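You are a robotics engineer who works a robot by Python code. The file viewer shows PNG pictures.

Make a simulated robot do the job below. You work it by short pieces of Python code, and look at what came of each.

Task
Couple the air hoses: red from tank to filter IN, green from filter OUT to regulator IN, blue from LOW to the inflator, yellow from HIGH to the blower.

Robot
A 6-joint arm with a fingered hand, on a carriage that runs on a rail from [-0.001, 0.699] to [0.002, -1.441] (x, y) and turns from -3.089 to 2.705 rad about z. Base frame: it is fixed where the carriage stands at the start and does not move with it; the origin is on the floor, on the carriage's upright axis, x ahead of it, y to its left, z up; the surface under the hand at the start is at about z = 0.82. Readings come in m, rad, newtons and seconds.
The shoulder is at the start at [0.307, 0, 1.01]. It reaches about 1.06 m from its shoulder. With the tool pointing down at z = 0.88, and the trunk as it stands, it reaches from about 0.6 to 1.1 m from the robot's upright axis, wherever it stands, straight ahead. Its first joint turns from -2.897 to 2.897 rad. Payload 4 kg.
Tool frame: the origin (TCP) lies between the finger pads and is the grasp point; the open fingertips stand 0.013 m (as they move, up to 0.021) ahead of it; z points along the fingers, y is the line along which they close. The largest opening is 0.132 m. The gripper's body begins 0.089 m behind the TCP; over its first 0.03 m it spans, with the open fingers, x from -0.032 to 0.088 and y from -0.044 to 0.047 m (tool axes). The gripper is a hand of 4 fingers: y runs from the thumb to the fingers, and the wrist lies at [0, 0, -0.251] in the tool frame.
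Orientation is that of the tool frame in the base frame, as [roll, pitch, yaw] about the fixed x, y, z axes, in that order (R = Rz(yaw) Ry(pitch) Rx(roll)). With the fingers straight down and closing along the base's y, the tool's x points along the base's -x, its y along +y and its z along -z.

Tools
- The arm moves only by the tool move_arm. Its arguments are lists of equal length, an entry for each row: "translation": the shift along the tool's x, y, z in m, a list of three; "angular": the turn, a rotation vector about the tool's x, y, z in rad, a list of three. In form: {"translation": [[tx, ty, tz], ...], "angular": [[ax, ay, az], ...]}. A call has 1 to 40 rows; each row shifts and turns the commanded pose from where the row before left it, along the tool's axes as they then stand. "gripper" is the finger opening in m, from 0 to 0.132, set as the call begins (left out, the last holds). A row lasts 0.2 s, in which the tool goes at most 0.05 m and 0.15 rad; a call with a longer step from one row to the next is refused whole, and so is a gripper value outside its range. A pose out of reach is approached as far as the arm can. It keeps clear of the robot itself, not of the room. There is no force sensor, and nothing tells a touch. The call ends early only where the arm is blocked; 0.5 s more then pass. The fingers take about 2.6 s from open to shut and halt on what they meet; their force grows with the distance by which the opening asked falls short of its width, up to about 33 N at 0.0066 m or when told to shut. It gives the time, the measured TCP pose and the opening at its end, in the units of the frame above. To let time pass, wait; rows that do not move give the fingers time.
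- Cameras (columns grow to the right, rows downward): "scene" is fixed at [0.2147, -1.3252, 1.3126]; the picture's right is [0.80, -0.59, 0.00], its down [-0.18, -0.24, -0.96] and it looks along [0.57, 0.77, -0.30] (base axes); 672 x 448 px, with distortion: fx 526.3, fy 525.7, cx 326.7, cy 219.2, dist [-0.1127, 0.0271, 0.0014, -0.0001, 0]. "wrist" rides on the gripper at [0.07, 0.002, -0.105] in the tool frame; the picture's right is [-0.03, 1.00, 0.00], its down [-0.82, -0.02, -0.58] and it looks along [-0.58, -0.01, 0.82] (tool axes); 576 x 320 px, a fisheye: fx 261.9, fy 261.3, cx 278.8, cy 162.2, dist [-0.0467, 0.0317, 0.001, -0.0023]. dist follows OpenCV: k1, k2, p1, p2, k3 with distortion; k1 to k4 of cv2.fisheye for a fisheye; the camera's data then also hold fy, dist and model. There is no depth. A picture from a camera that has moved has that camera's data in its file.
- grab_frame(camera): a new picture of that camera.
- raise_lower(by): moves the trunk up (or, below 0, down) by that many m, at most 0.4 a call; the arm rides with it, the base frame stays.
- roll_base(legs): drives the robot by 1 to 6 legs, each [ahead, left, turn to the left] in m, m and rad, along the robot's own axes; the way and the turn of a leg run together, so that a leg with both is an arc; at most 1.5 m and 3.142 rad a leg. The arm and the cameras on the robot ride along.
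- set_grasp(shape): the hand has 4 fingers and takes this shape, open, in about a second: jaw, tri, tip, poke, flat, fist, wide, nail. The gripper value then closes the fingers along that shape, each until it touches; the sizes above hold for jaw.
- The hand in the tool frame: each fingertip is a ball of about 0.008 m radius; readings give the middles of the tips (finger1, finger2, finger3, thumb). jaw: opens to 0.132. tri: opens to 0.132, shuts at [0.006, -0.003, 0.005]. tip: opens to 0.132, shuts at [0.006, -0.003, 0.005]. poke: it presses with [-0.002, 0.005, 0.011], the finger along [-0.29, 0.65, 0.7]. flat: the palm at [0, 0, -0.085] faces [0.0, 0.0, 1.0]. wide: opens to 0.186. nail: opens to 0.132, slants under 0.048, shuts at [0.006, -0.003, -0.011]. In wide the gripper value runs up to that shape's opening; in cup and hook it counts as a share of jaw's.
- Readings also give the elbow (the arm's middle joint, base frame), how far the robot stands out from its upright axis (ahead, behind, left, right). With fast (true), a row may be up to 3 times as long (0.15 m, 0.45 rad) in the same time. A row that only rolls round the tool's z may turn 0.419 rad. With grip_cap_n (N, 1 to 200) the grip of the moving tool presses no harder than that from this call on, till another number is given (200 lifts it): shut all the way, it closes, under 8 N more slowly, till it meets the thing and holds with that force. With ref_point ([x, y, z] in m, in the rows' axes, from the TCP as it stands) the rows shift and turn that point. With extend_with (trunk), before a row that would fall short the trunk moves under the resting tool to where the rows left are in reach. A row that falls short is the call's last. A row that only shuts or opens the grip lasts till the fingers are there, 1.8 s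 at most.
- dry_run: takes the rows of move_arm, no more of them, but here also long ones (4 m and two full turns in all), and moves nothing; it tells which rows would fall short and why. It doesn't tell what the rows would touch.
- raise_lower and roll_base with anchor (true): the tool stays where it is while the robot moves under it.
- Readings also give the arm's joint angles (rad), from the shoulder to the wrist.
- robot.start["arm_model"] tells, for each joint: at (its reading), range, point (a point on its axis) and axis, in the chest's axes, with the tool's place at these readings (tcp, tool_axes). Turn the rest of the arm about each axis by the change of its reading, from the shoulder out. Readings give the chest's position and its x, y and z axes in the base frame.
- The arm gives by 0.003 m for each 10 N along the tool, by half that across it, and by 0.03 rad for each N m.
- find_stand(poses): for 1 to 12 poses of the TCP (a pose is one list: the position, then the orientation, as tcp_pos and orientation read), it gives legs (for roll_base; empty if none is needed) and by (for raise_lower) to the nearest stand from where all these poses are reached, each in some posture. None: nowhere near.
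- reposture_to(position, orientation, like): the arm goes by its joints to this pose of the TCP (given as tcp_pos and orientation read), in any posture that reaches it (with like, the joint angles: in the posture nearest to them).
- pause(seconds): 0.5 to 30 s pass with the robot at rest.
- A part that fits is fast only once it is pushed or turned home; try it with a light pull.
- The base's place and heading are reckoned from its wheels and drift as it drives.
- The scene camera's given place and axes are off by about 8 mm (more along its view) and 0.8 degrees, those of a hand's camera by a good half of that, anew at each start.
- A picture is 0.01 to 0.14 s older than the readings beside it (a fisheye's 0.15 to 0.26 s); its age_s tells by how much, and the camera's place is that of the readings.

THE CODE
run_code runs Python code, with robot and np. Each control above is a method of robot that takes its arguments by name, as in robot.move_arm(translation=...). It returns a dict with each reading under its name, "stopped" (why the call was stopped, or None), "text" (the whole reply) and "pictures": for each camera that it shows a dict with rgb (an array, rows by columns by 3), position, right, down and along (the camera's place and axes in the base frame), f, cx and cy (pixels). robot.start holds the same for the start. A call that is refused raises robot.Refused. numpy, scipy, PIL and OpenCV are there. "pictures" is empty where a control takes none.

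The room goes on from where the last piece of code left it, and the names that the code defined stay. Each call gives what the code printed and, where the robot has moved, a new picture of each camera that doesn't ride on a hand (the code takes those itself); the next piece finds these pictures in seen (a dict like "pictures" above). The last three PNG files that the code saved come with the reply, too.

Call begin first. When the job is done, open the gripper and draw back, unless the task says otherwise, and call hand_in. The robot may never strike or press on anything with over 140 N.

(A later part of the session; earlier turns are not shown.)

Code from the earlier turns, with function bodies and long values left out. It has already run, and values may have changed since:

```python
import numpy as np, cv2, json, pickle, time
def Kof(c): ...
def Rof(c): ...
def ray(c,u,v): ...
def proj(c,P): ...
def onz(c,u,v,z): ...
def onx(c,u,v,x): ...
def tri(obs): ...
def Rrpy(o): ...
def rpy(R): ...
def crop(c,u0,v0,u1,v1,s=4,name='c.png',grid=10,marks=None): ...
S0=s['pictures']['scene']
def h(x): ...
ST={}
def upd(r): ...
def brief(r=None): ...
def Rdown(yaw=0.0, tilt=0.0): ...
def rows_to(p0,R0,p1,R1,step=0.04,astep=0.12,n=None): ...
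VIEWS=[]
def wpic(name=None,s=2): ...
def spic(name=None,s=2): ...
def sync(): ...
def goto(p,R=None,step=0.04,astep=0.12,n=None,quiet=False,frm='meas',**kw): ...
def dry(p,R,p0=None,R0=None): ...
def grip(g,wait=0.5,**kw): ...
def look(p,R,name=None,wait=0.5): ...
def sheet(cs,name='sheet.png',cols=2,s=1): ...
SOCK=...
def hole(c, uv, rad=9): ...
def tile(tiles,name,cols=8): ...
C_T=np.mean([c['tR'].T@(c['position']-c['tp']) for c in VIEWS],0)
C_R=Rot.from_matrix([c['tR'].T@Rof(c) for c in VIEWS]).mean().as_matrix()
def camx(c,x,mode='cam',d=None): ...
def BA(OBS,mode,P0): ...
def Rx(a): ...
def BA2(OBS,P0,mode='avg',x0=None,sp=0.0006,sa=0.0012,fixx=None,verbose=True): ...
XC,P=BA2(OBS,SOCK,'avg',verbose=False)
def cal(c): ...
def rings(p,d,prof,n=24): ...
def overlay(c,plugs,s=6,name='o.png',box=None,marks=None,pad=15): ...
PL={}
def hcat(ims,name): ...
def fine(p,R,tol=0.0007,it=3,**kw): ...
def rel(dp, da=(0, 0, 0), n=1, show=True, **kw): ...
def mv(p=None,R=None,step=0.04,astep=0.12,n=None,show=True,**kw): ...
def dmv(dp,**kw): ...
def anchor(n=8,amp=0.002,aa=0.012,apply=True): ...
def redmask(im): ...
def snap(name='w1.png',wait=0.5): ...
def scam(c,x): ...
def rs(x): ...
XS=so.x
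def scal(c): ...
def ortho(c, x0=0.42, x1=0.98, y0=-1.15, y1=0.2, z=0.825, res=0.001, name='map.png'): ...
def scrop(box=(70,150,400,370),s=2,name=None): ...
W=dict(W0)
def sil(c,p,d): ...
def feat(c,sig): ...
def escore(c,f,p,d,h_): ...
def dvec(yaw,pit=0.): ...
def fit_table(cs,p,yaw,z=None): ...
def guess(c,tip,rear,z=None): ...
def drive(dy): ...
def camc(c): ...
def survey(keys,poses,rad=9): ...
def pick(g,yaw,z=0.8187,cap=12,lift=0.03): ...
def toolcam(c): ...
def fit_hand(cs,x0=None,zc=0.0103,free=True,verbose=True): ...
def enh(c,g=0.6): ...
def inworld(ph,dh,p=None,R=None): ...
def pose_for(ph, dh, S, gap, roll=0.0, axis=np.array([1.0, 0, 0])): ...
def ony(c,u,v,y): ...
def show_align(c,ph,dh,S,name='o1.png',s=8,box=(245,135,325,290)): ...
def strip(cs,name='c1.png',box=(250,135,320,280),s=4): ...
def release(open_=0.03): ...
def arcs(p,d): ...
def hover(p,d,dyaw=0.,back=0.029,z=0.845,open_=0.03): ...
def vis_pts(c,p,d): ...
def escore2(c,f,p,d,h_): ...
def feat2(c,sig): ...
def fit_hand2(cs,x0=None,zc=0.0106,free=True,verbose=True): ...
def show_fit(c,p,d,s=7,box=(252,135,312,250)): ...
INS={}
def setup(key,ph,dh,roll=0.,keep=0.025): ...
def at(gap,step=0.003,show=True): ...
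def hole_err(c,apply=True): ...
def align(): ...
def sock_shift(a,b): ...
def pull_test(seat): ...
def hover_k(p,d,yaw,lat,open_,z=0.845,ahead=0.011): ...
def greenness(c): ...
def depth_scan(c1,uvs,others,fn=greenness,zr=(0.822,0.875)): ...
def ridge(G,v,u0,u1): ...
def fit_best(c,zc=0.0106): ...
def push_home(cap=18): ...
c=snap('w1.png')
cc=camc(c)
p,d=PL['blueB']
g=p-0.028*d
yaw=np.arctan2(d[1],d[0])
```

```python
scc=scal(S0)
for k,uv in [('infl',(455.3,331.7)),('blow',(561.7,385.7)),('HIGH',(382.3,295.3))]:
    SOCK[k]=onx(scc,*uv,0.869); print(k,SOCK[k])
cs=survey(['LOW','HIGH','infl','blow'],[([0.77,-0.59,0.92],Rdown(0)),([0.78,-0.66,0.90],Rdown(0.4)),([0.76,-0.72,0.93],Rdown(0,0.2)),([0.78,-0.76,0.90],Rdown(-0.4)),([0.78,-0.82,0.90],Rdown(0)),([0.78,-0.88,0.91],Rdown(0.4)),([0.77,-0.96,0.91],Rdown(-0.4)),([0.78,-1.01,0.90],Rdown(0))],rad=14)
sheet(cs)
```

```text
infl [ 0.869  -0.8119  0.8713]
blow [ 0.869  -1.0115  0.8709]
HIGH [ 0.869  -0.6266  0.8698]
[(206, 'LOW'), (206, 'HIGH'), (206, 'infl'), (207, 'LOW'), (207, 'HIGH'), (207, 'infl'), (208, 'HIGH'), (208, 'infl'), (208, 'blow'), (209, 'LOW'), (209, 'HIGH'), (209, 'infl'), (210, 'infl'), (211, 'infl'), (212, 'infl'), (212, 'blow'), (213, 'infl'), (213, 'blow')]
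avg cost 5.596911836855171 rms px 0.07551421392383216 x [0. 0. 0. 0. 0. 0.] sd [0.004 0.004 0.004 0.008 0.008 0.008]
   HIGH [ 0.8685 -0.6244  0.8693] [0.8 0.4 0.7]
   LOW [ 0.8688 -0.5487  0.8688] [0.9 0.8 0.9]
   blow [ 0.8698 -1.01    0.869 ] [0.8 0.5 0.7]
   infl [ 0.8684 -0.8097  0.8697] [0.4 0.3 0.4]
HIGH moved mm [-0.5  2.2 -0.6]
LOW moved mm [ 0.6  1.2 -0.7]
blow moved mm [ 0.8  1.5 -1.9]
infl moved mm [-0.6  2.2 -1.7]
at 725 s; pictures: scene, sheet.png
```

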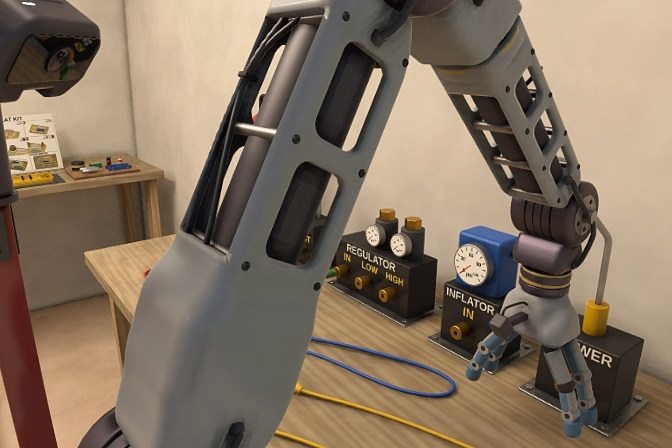

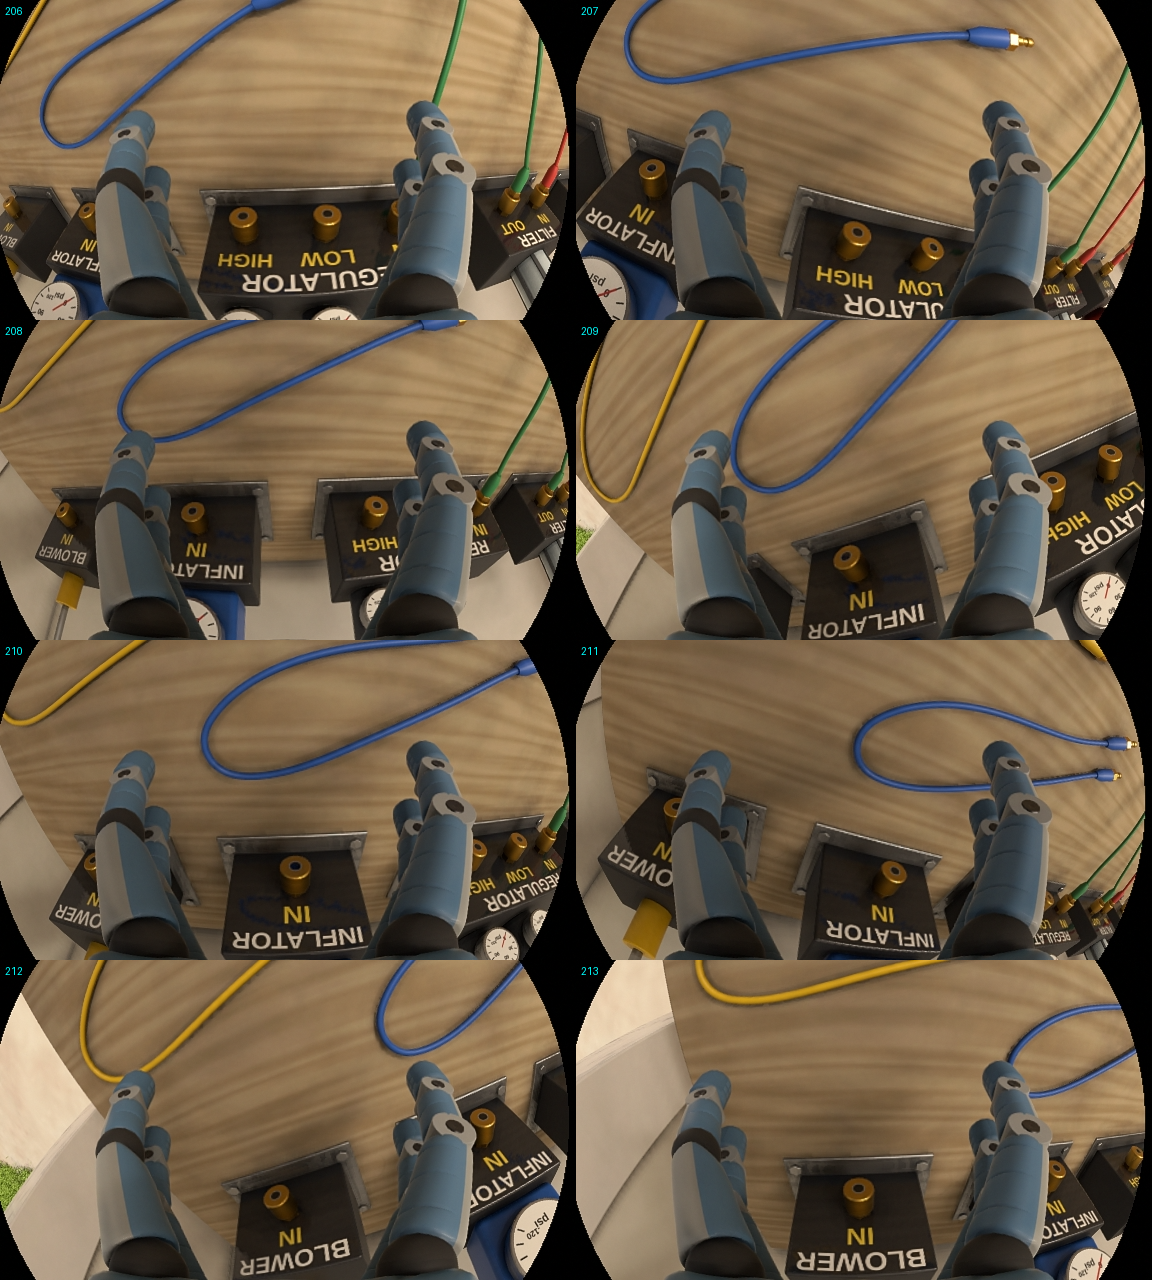

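```python
for n,uv,y in [('nozzle tip',(570,213),-1.01),('nozzle bend',(592,213),-1.01),('bend2',(608,237),-1.01),('nozzle base',(596,304),-1.01),('infl gauge centre',(471.5,265),-0.81),('infl gauge top',(470,245),-0.81),('LOW gauge',(372.5,235),-0.549),('HIGH gauge',(398.5,245),-0.6245),('knob',(387,211),-0.549)]:
    print(n,ony(scc,*uv,y))
print('infl gauge',tri([(scc,471.5,265),(camc(VIEWS[206]),55,303)]))
print('HIGH gauge',tri([(scc,398.5,245),(camc(VIEWS[209]),526,279),(camc(VIEWS[210]),502,306)]))
print('nozzle tip',tri([(scc,570,213),(camc(W),48.5,217.5)]))
```

```text
nozzle tip [ 0.8212 -1.01    1.1349]
nozzle bend [ 0.8787 -1.01    1.1253]
bend2 [ 0.937 -1.01   1.081]
nozzle base [ 0.9346 -1.01    0.9797]
infl gauge centre [ 0.8985 -0.81    0.9852]
infl gauge top [ 0.8899 -0.81    1.0222]
LOW gauge [ 0.9073 -0.549   0.9657]
HIGH gauge [ 0.9088 -0.6245  0.9652]
knob [ 0.9453 -0.549   1.0106]
infl gauge (array([ 0.8953, -0.8119,  0.983 ]), array([0.0034, 0.0034]))
HIGH gauge (array([ 0.904 , -0.6267,  0.967 ]), array([0.0019, 0.0005, 0.002 ]))
nozzle tip (array([ 0.8812, -0.9784,  1.1172]), array([0.0002, 0.0002]))
at 725 s; pictures: none, as the robot has not moved
```

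```python
p,d=PL['blueB']; p=p+[0,0.0015,0]; yaw=np.arctan2(d[1],d[0]); g=p-0.028*d
mv([0.72,-0.8,0.96],Rdown(0),show=False); mv([0.70,-0.62,0.95],Rdown(0.5),show=False)
print(dry([g[0],g[1],0.89],Rdown(yaw)))
mv([g[0],g[1],0.89],Rdown(yaw),gripper=0.024); upd(robot.pause(seconds=1.0))
mv([g[0],g[1],0.86],step=0.012); anchor(6,aa=0.012); mv([g[0],g[1],0.86],Rdown(yaw)); c=snap('w1.png'); print(ST['r']['text'])
p,d=fit_table(camc(c),p,yaw); overlay(camc(c),[(p,d)],name='o1.png')
```

```text
every row is in reach
fingertips at the last pose, as now bent (base frame): [[0.636, -0.643, 0.884], [0.621, -0.61, 0.884], [0.756, -0.548, 0.884], [0.771, -0.58, 0.883]]
t 731.4 cmd [ 0.6951 -0.5935  0.89  ] err mm [ 1.1 -0.1 -1.4] aerr [0.006 0.001 0.001] gap 0.0249 
t 733.4 cmd [ 0.6951 -0.5935  0.86  ] err mm [ 0.6  0.5 -1.1] aerr [ 0.003  0.001 -0.001] gap 0.0249 
anchor mean mm [ 0.91 -0.36 -0.27] rad [ 0.0038  0.0008 -0.0012] sd [0.57 0.85 0.71] [0.0012 0.0012 0.0015]
t 736.7 cmd [ 0.6951 -0.5935  0.86  ] err mm [-0.5  0.7 -0.8] aerr [ 0.003  0.002 -0.   ] gap 0.0249 
clock: 737.2
tcp_pos: [0.6947, -0.5929, 0.8593]
orientation: [-3.141, 0.003, -1.138]
finger_gap: 0.0249
shape: jaw
fingertips: [[0.0179, 0.0198, 0.0051], [-0.0169, 0.0204, 0.0057], [-0.0177, -0.02, 0.0047], [0.0182, -0.0193, 0.0051]]
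joint angles: [-0.817, 0.6, 0.0, 1.716, 0.003, 0.822, -2.744]
elbow: [0.4905, -0.8197, 1.3394]
trunk travel left (down, up): [-0.325, 0.303]
robot x, y, heading: [0.0007, -1.0224, 0.012]
stands out: [0.769, 0.3, 1.956, 0.647]
chest position: [0.3077, -1.0205, 1.0104]
chest axes: [[0.9999, 0.0163, 0.0], [-0.0163, 0.9999, 0.0], [0.0, 0.0, 1.0]]
plug hexfront [ 0.6816 -0.5694  0.8288] yaw 2.017 score 0.641
at 737 s; pictures: scene, w1.png, o1.png
```

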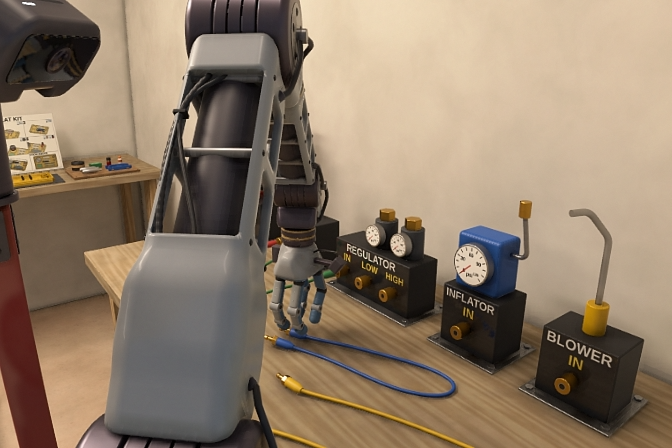

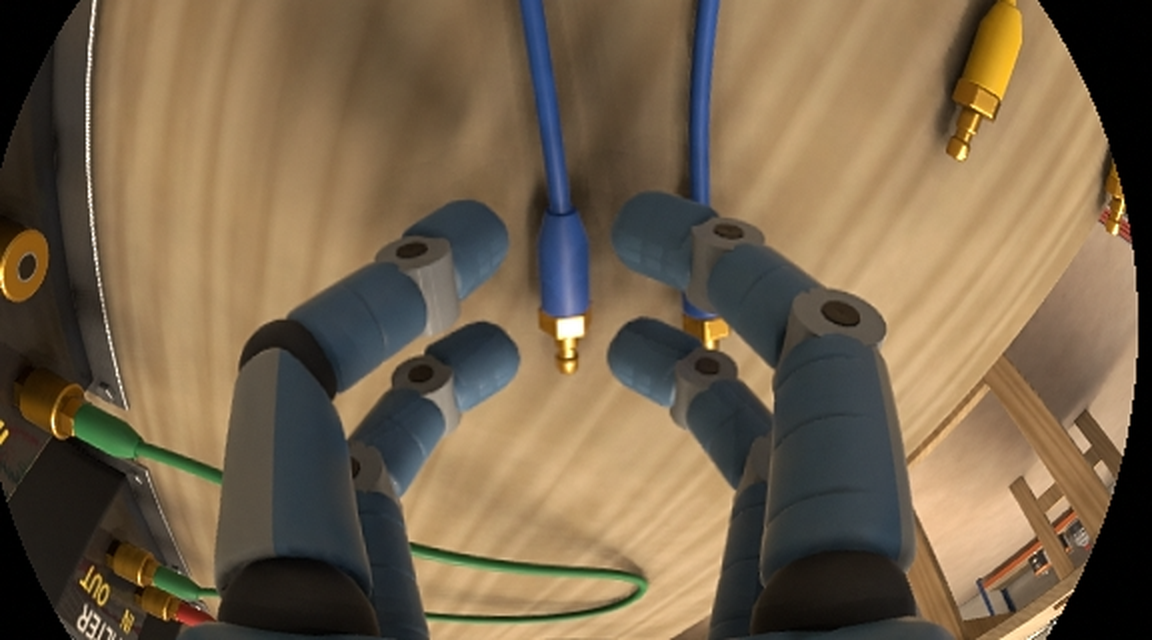

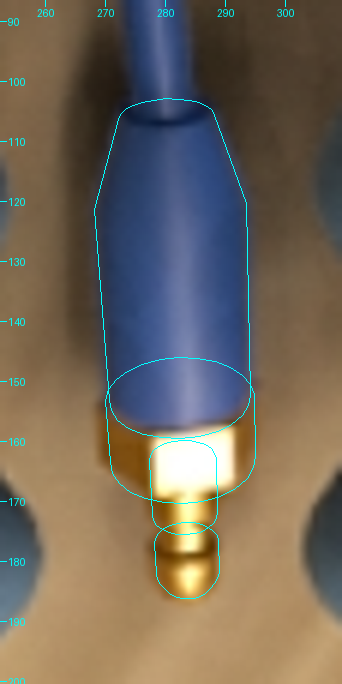

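```python
yaw=np.arctan2(d[1],d[0]); g=p-0.028*d
mv([g[0],g[1],0.8385],Rdown(yaw),step=0.007)
for o in (0.045,0.065,0.085): grip(o,wait=0)
c0=snap(None)
grip(0.06,wait=0)
mv([g[0],g[1],0.89],step=0.015); c1=snap('w1.png'); sheet([c0,c1])
```

```text
t 738.4 cmd [ 0.6937 -0.5947  0.8385] err mm [-1.   2.5  0.5] aerr [-0.004 -0.     0.003] gap 0.0249 
gap 0.0453 [[0.0183, 0.0302, 0.0053], [-0.0175, 0.03, 0.0048], [-0.0185, -0.0301, 0.0049], [0.0179, -0.0311, 0.005]]
gap 0.064 [[0.0172, 0.0403, 0.0046], [-0.0174, 0.04, 0.0053], [-0.0179, -0.0403, 0.0053], [0.0183, -0.0398, 0.0045]]
gap 0.0836 [[0.0181, 0.0503, 0.0047], [-0.0181, 0.0498, 0.0054], [-0.0178, -0.0496, 0.005], [0.0185, -0.0497, 0.005]]
gap 0.0593 [[0.0177, 0.0366, 0.0053], [-0.0182, 0.0365, 0.0051], [-0.0182, -0.0368, 0.005], [0.0183, -0.0382, 0.0046]]
t 744.2 cmd [ 0.6937 -0.5947  0.89  ] err mm [-0.1  1.9 -0.2] aerr [-0.004 -0.     0.003] gap 0.0603
at 745 s; pictures: scene, w1.png, sheet.png
```

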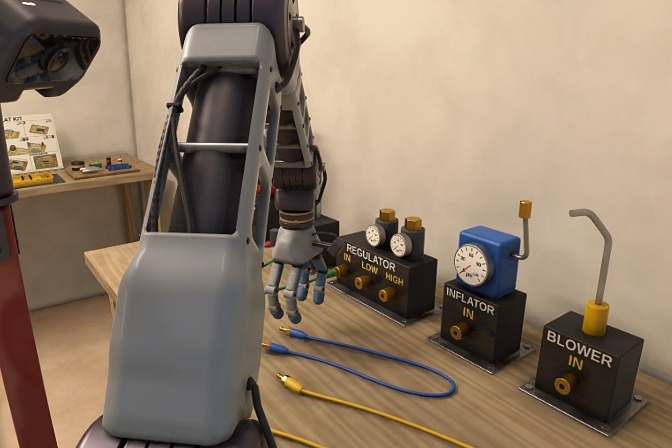

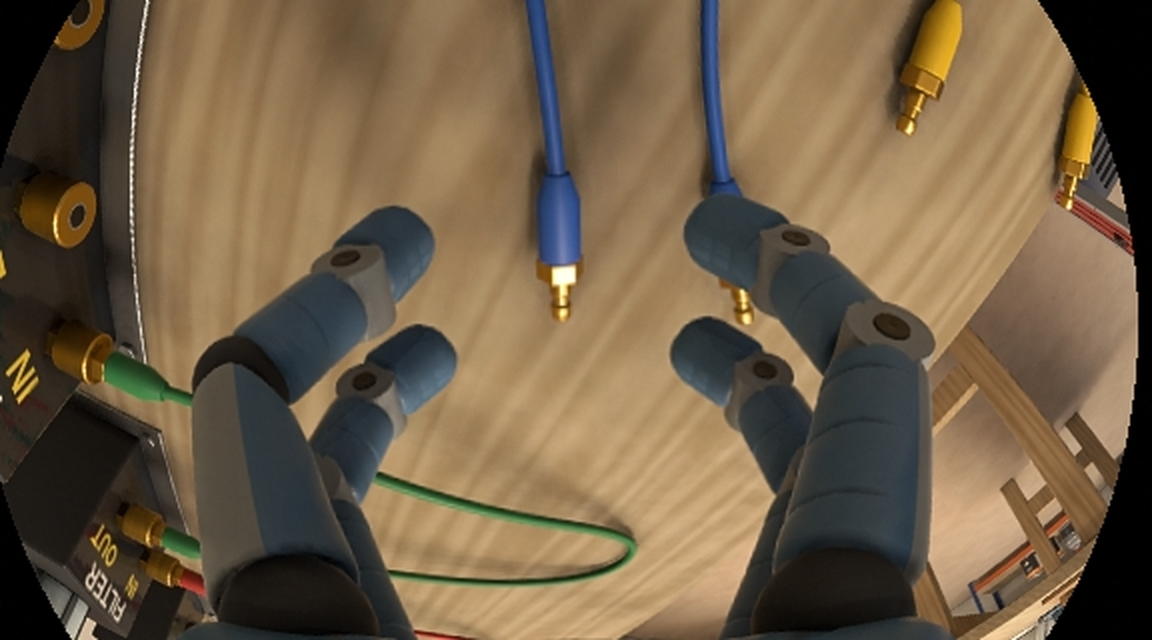

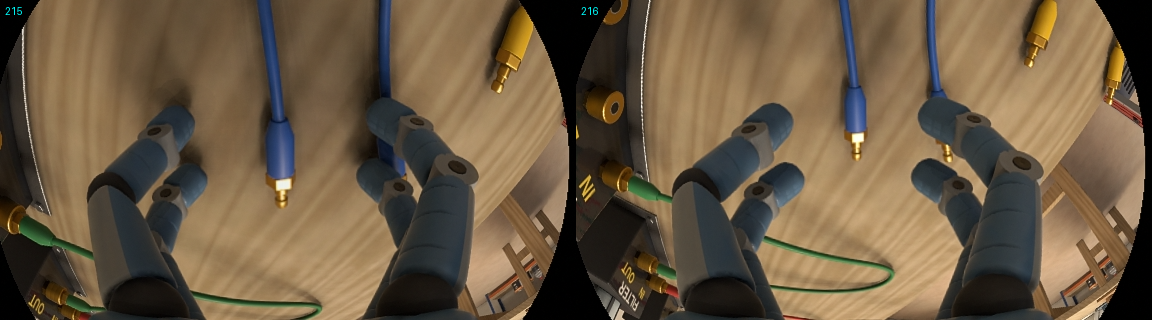

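```python
upd(robot.set_grasp(shape='nail')); grip(0.024,wait=1.5)
p,d=hover(p,d,open_=0.024,back=0.028)
yaw=np.arctan2(d[1],d[0]); g=p-0.0275*d
c0,c1,c2=pick(g,yaw,z=0.8183)
ph,dh,xh=fit_best(c2)
```

```text
gap 0.0241 [[0.018, 0.0202, -0.0111], [-0.0174, 0.0198, -0.0113], [-0.0178, -0.0204, -0.0113], [0.0187, -0.0204, -0.0112]]
anchor mean mm [ 0.57  1.   -0.08] rad [-0.0043  0.0001 -0.002 ] sd [0.39 1.08 0.28] [0.0014 0.0011 0.0011]
plug hexfront [ 0.6819 -0.569   0.8288] yaw 2.01 score 0.638
t 756.8 cmd [ 0.6936 -0.5939  0.8183] err mm [-0.7 -2.4  2. ] aerr [-0.003  0.     0.   ] gap 0.0241 
gap 0.007 [[0.0172, 0.0082, -0.0108], [-0.018, 0.0139, -0.0113], [-0.0177, -0.0155, -0.0111], [0.0179, -0.0092, -0.011]]
gap 0.0071 [[0.0172, 0.0082, -0.0108], [-0.0177, 0.0133, -0.0114], [-0.0177, -0.0155, -0.0111], [0.0179, -0.0092, -0.011]]
t 763.1 cmd [ 0.6936 -0.5939  0.8483] err mm [-0.8 -0.6  0. ] aerr [-0.004 -0.     0.002] gap 0.0071 
in hand: hexfront mm [25.2  0.1 11. ] tip [43.2  0.2 11.5] yaw 0.004 pitch 0.031 score 0.684
at 764 s; pictures: scene, w1.png, c1.png, o1.png
```

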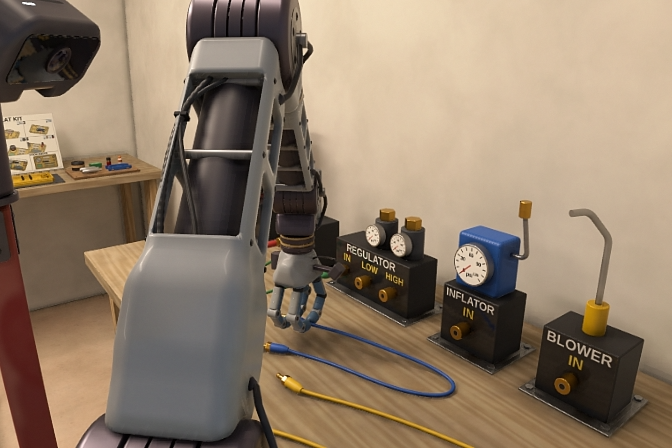

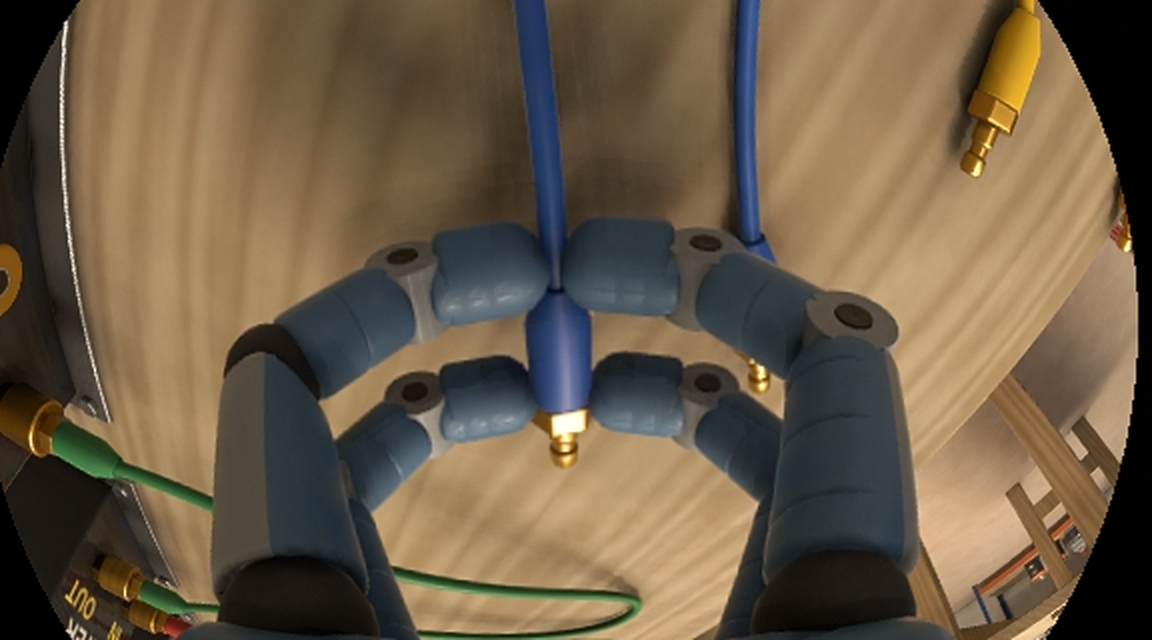

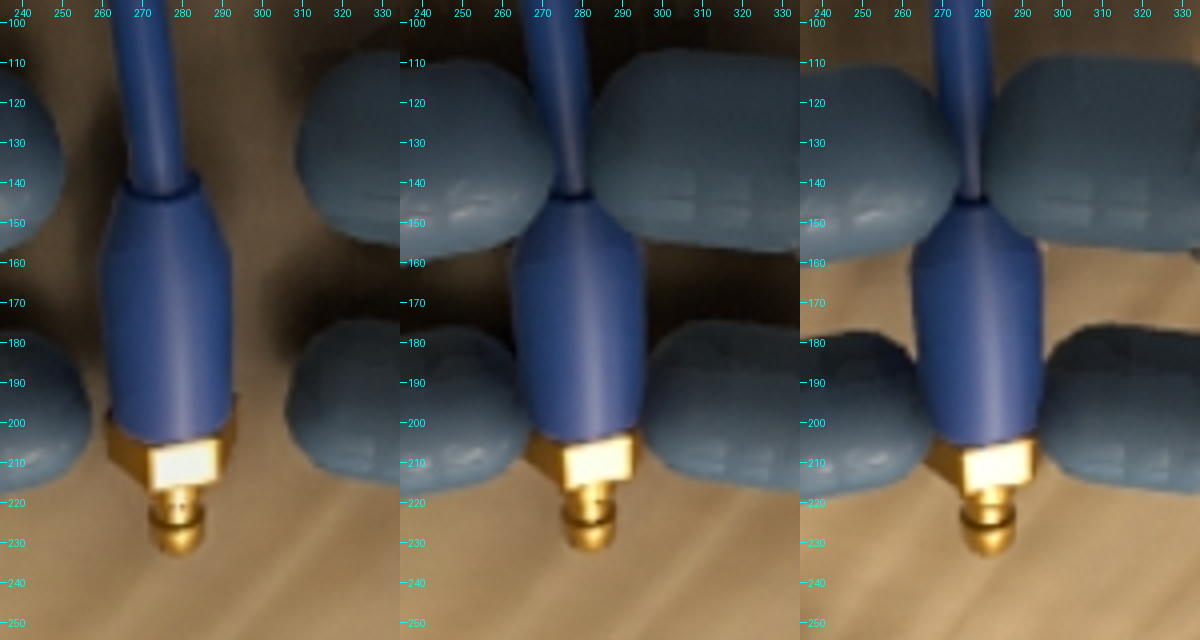

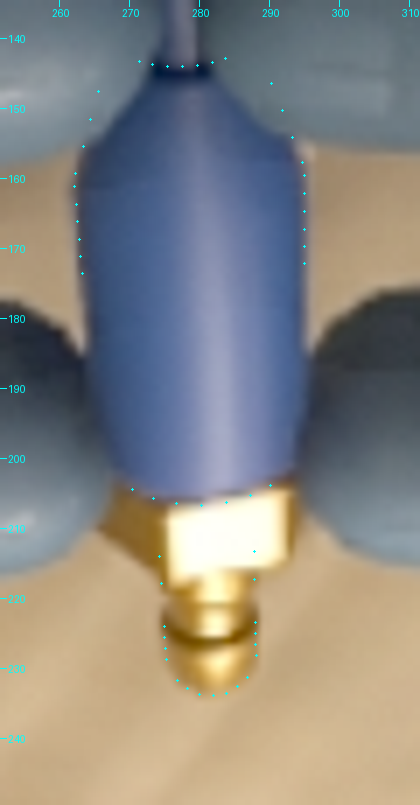

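```python
ims=[]; B=(200,100,560,448)
mv([0.72,-0.62,0.95],Rdown(1.95),step=0.012,astep=0.05,show=False)
mv([0.74,-0.65,1.05],Rdown(1.7),step=0.012,astep=0.05); ims.append(scrop(B))
mv([0.77,-0.68,1.06],Rdown(0.9),step=0.012,astep=0.05); ims.append(scrop(B))
tile(ims,'c1.png',2); c=snap()
```

```text
t 768.3 cmd [ 0.74 -0.65  1.05] err mm [-0.4  1.   1.7] aerr [ 0.004 -0.004  0.002] gap 0.007 
t 772.0 cmd [ 0.77 -0.68  1.06] err mm [-1.5  0.3  0.2] aerr [ 0.003  0.004 -0.   ] gap 0.007
at 774 s; pictures: scene, c1.png, w1.png
```

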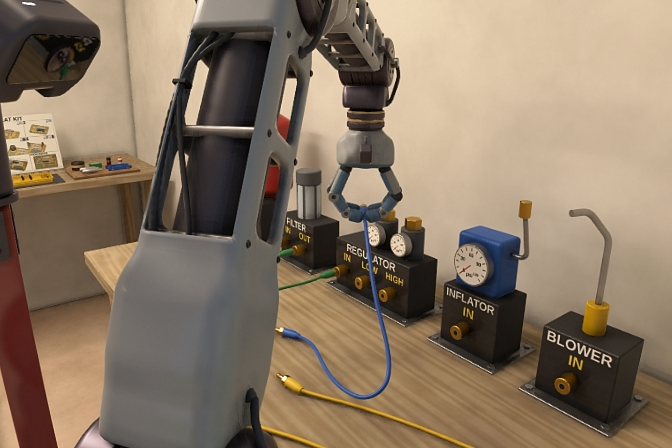

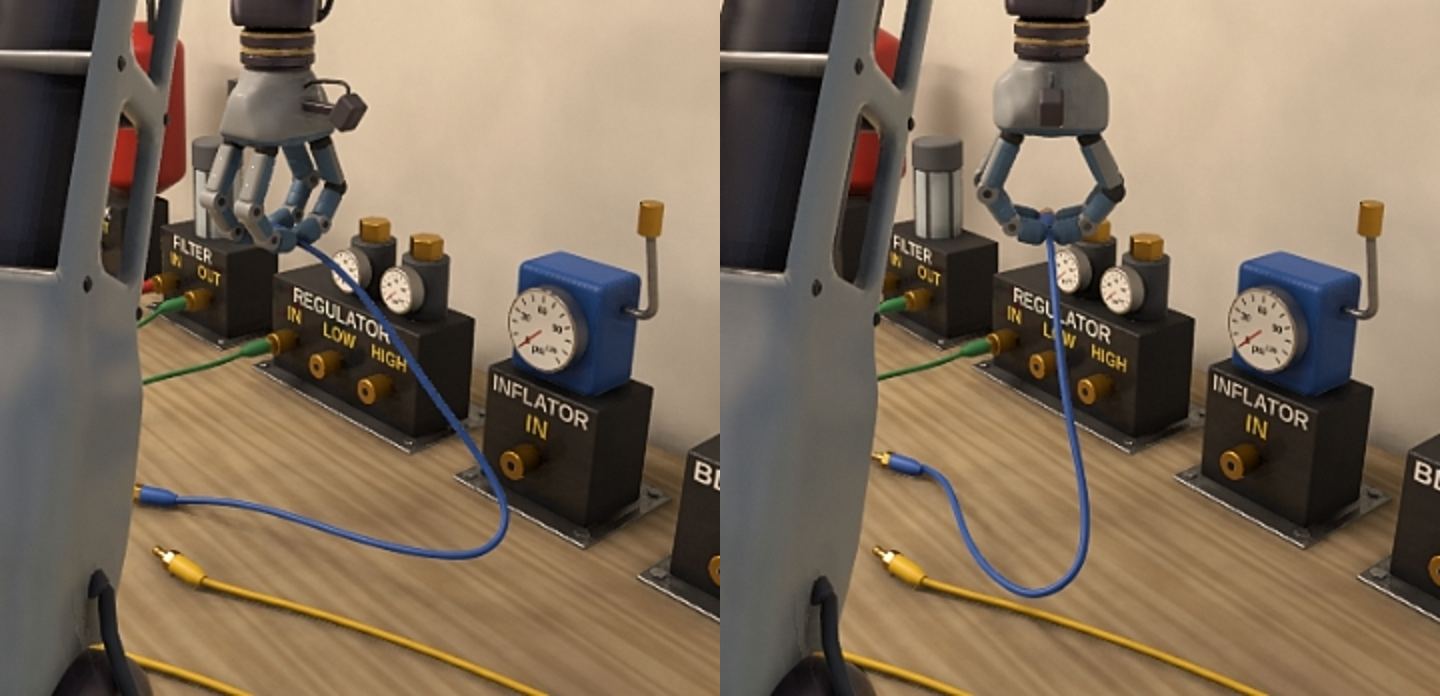

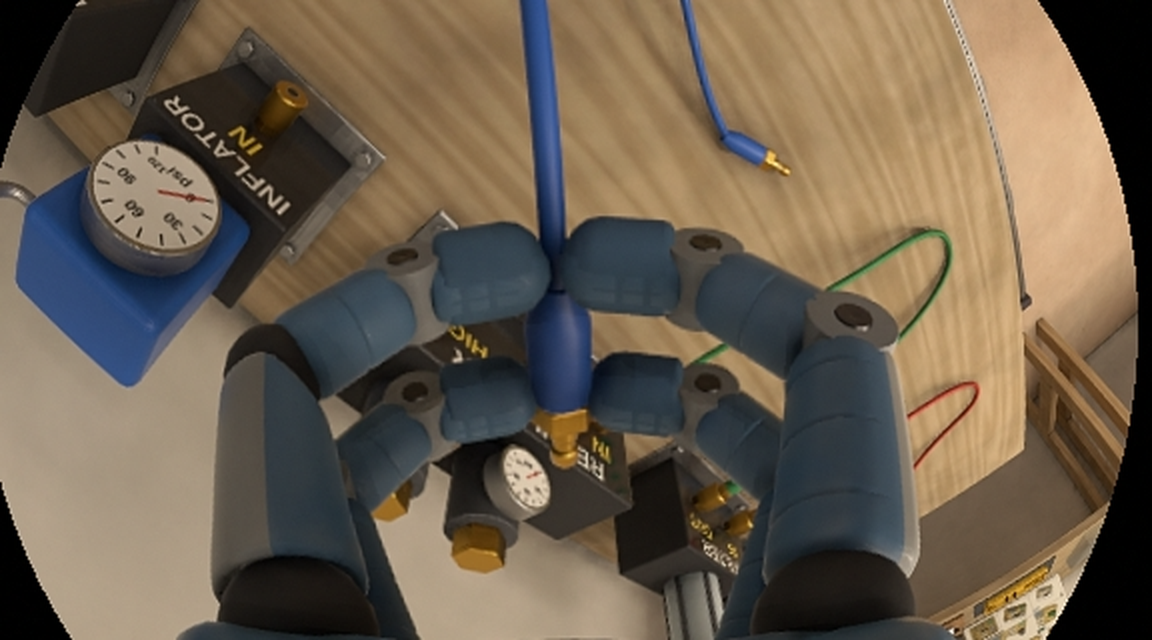

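```python
ims=[]
mv([0.785,-0.70,0.95],Rdown(0.9),step=0.01,astep=0.05,show=False); ims.append(scrop(B))
mv([0.79,-0.71,0.86],Rdown(0.9),step=0.01,astep=0.05); ims.append(scrop(B))
tile(ims,'c1.png',2); c=snap()
```

```text
t 779.0 cmd [ 0.79 -0.71  0.86] err mm [-2.1  0.3  0. ] aerr [ 0.004  0.002 -0.001] gap 0.0072
at 779 s; pictures: scene, c1.png, w1.png
```

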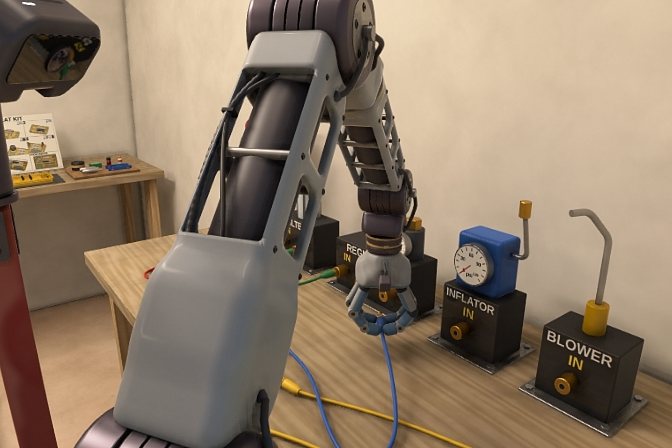

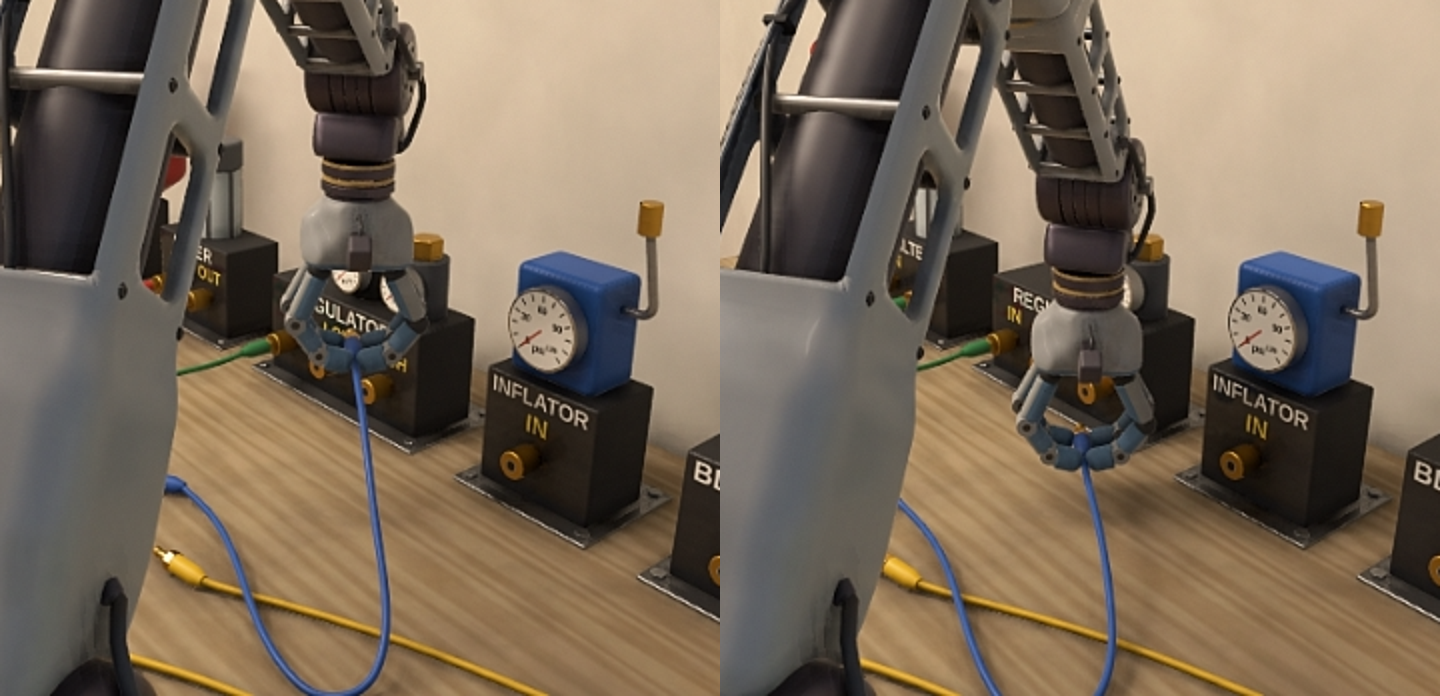

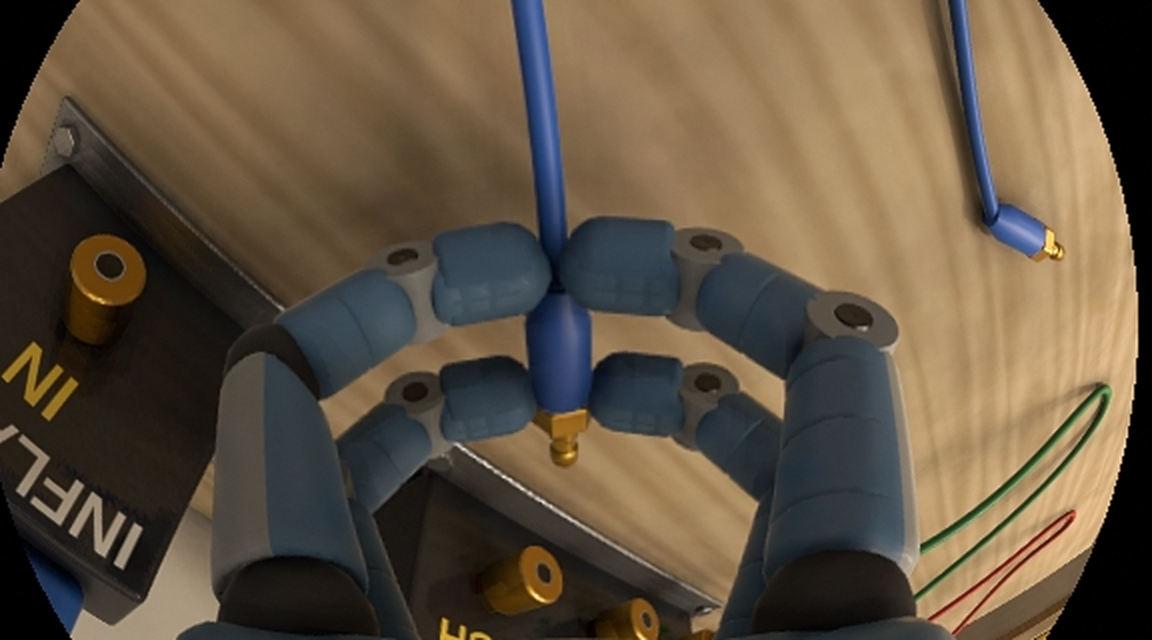

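```python
mv([0.77,-0.715,0.826],Rdown(0.9),step=0.008,show=False); mv([0.77,-0.715,0.8205]); grip(0.026,wait=1.0)
c0=snap('w1.png'); ph,dh,xh=fit_hand2(c0,[14,0,0,0],0.009); show_fit(c0,ph,dh,box=(245,125,325,255)).save('o1.png')
```

```text
t 781.5 cmd [ 0.77   -0.715   0.8205] err mm [-0.8  0.5 -0.7] aerr [ 0.002  0.003 -0.001] gap 0.0072 
gap 0.0262 [[0.0174, 0.0204, -0.0108], [-0.0184, 0.0212, -0.0112], [-0.0182, -0.0207, -0.0108], [0.0185, -0.0205, -0.0114]]
in hand: hexfront mm [38.2 -4.7  9.2] tip [56.2 -5.4  9.4] yaw -0.039 pitch 0.014 score 0.737
at 784 s; pictures: scene, w1.png, o1.png
```

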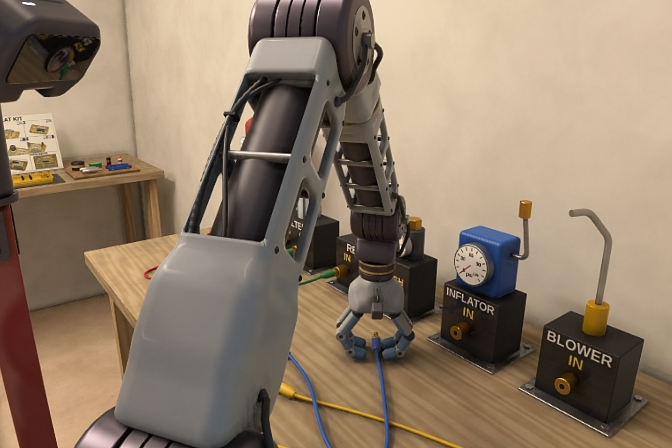

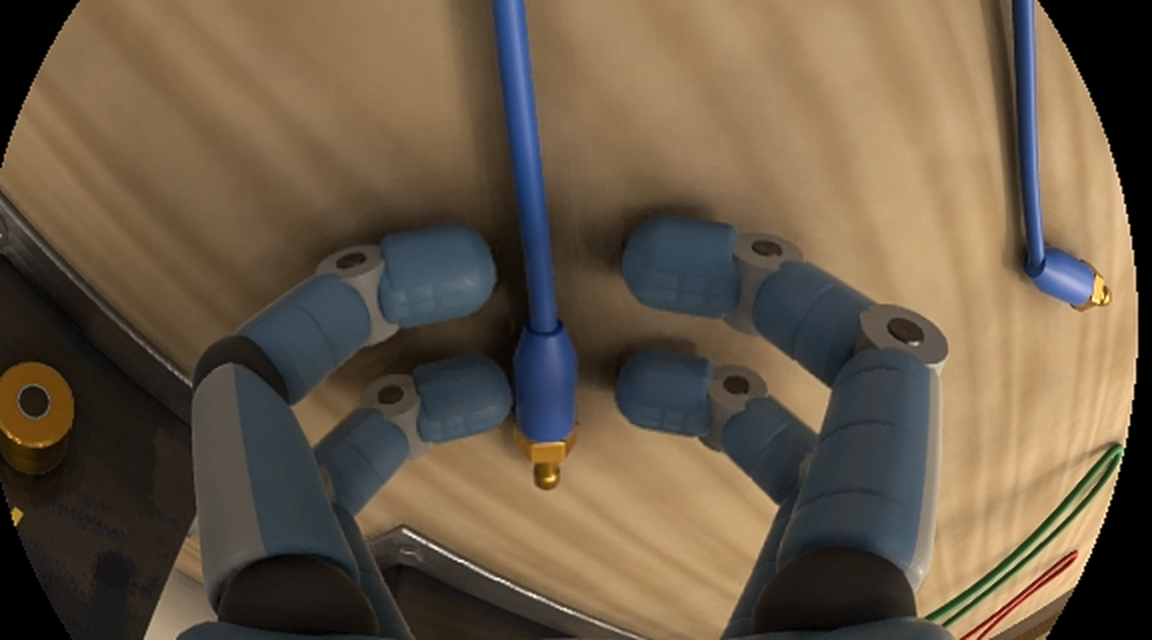

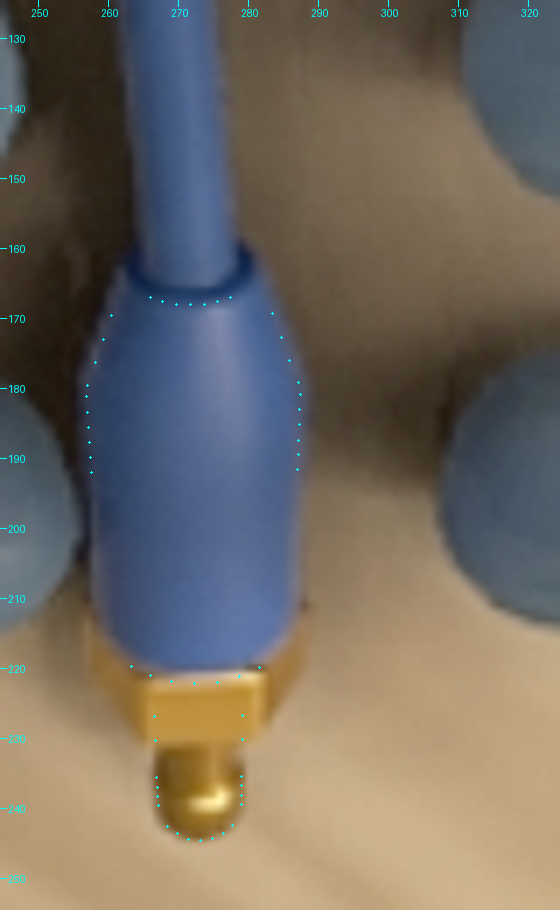

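```python
def swivel(pw,yaw,yaw2,piv2=None):
    d=dvec(yaw); g=pw-0.003*d; piv=pw-0.04*d
    mv([g[0],g[1],0.8205],Rdown(yaw),step=0.005,astep=0.05,show=False); mv([g[0],g[1],0.8185],show=False)
    grip(0.0,wait=1.0,grip_cap_n=6); ca=snap(None); dmv([0,0,0.004],show=False)
    piv2=piv if piv2 is None else np.array([piv2[0],piv2[1],piv[2]])
    n=max(1,int(np.ceil(abs(yaw2-yaw)/0.3)))
    for t in np.linspace(0,1,n+1)[1:]:
        y=yaw+(yaw2-yaw)*t; q=piv+(piv2-piv)*t+0.037*dvec(y); mv([q[0],q[1],0.8225],Rdown(y),step=0.005,astep=0.06,show=False)
    cb=snap(None); dmv([0,0,-0.003],show=False); grip(0.024,wait=1.0); cc_=snap(None)
    dmv([0,0,0.05],step=0.01,show=False); cd=snap(None); sheet([ca,cb,cc_,cd]); return cd
pw,dw=inworld(ph,dh); yaw=np.arctan2(dw[1],dw[0]); print(pw,yaw)
c=swivel(pw,yaw,-0.75,(0.765,-0.725))
```

```text
[ 0.7975 -0.688   0.8297] 0.8612389848608686
gap 0.0085 [[0.0178, 0.012, -0.011], [-0.0179, 0.0104, -0.0108], [-0.0183, -0.0098, -0.0116], [0.0183, -0.0151, -0.0111]]
gap 0.0203 [[0.0175, 0.0167, -0.0106], [-0.0175, 0.0202, -0.0117], [-0.0177, -0.0153, -0.0119], [0.019, -0.0188, -0.0109]]
at 805 s; pictures: scene, sheet.png
```

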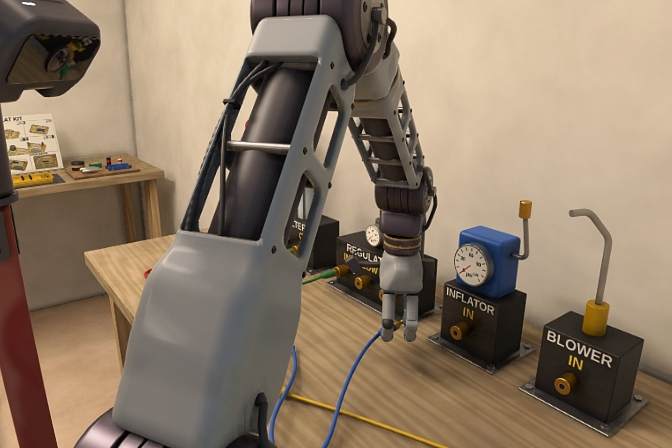

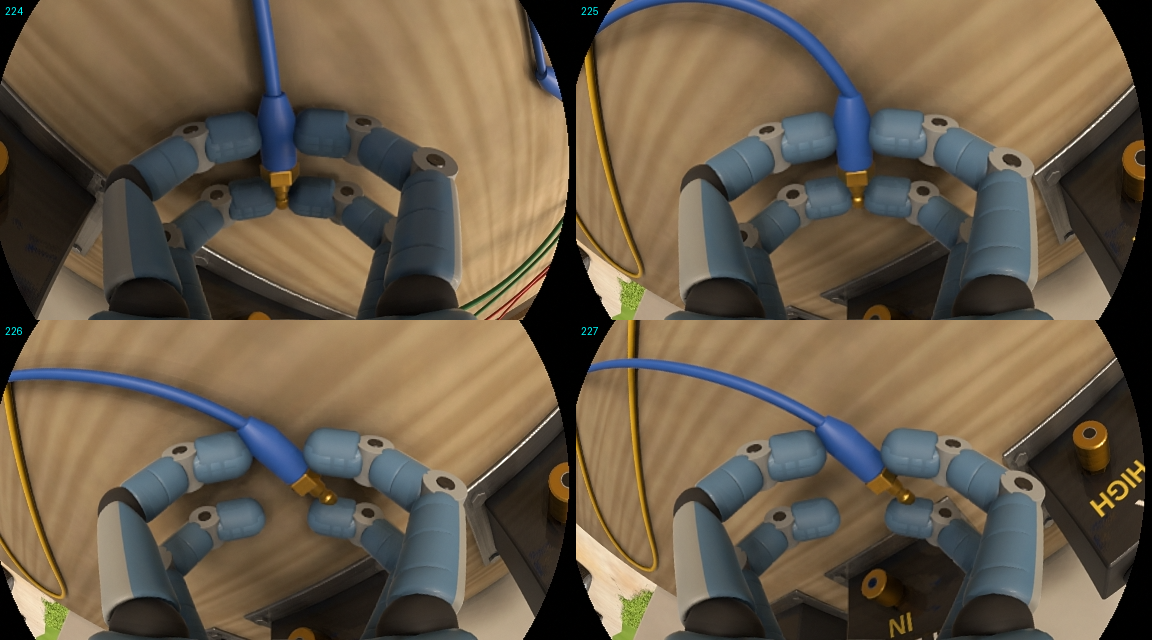

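```python
dmv([0,0,-0.045],step=0.008); dmv([0,0,-0.004]); c0=snap(None)
grip(0.034,wait=0.5); grip(0.046,wait=1.0); c1=snap(None)
sheet([c0,c1])
```

```text
t 807.0 cmd [ 0.7921 -0.7502  0.8245] err mm [ 0.2 -0.5  0.3] aerr [0.001 0.    0.003] gap 0.0223 
t 807.5 cmd [ 0.7921 -0.7502  0.8205] err mm [-0.7  0.   0.8] aerr [0.001 0.    0.003] gap 0.0223 
gap 0.0336 [[0.018, 0.0242, -0.0118], [-0.0182, 0.0252, -0.0105], [-0.018, -0.0222, -0.0109], [0.0192, -0.0259, -0.0112]]
gap 0.0445 [[0.0177, 0.0305, -0.0109], [-0.0182, 0.0309, -0.0106], [-0.0183, -0.0314, -0.0105], [0.0191, -0.0311, -0.0101]]
at 813 s; pictures: scene, sheet.png
```

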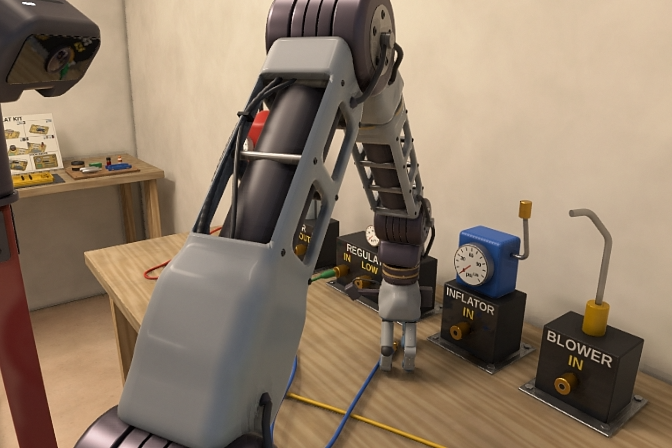

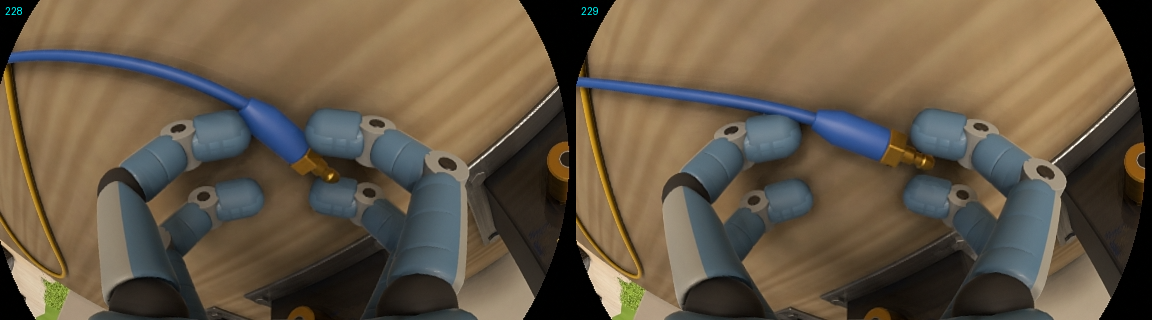

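```python
dmv([0,0,0.002],show=False)
mv(ST['cp']+ST['cR']@np.array([0,0.008,0]),step=0.004,show=False); c0=snap(None)
dmv([0,0,0.02],step=0.005,show=False); c1=snap(None)
sheet([c0,c1])
```

```text
at 816 s; pictures: scene, sheet.png
```

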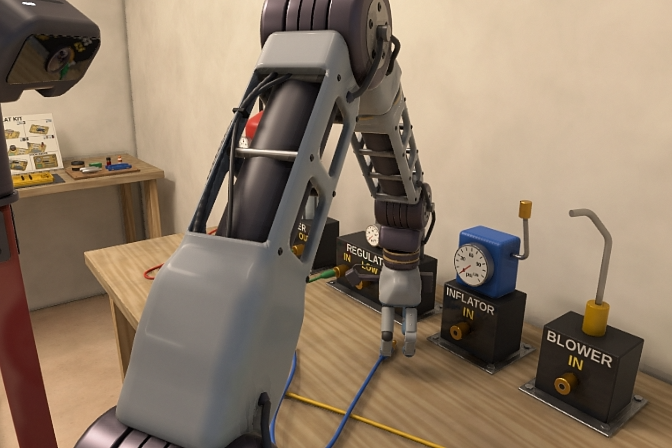

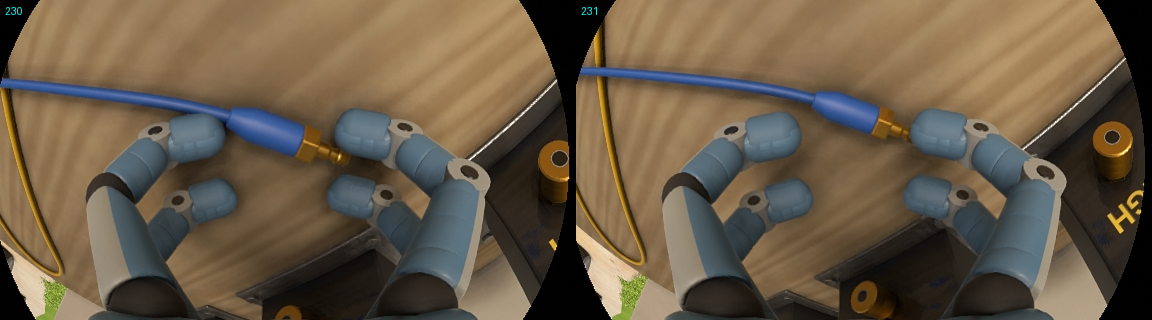

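```python
mv([0.76,-0.74,0.92],Rdown(-0.6),step=0.02,show=False)
mv([0.62,-0.76,1.08],Rdown(0)); upd(robot.set_grasp(shape='jaw')); c=snap('w1.png')
ortho(camc(c),0.44,0.92,-1.17,-0.35,res=0.0007,name='map.png')
```

```text
t 819.5 cmd [ 0.62 -0.76  1.08] err mm [ 0.  -0.3 -0.9] aerr [-0.001 -0.002  0.005] gap 0.0447
at 821 s; pictures: scene, w1.png, map.png
```

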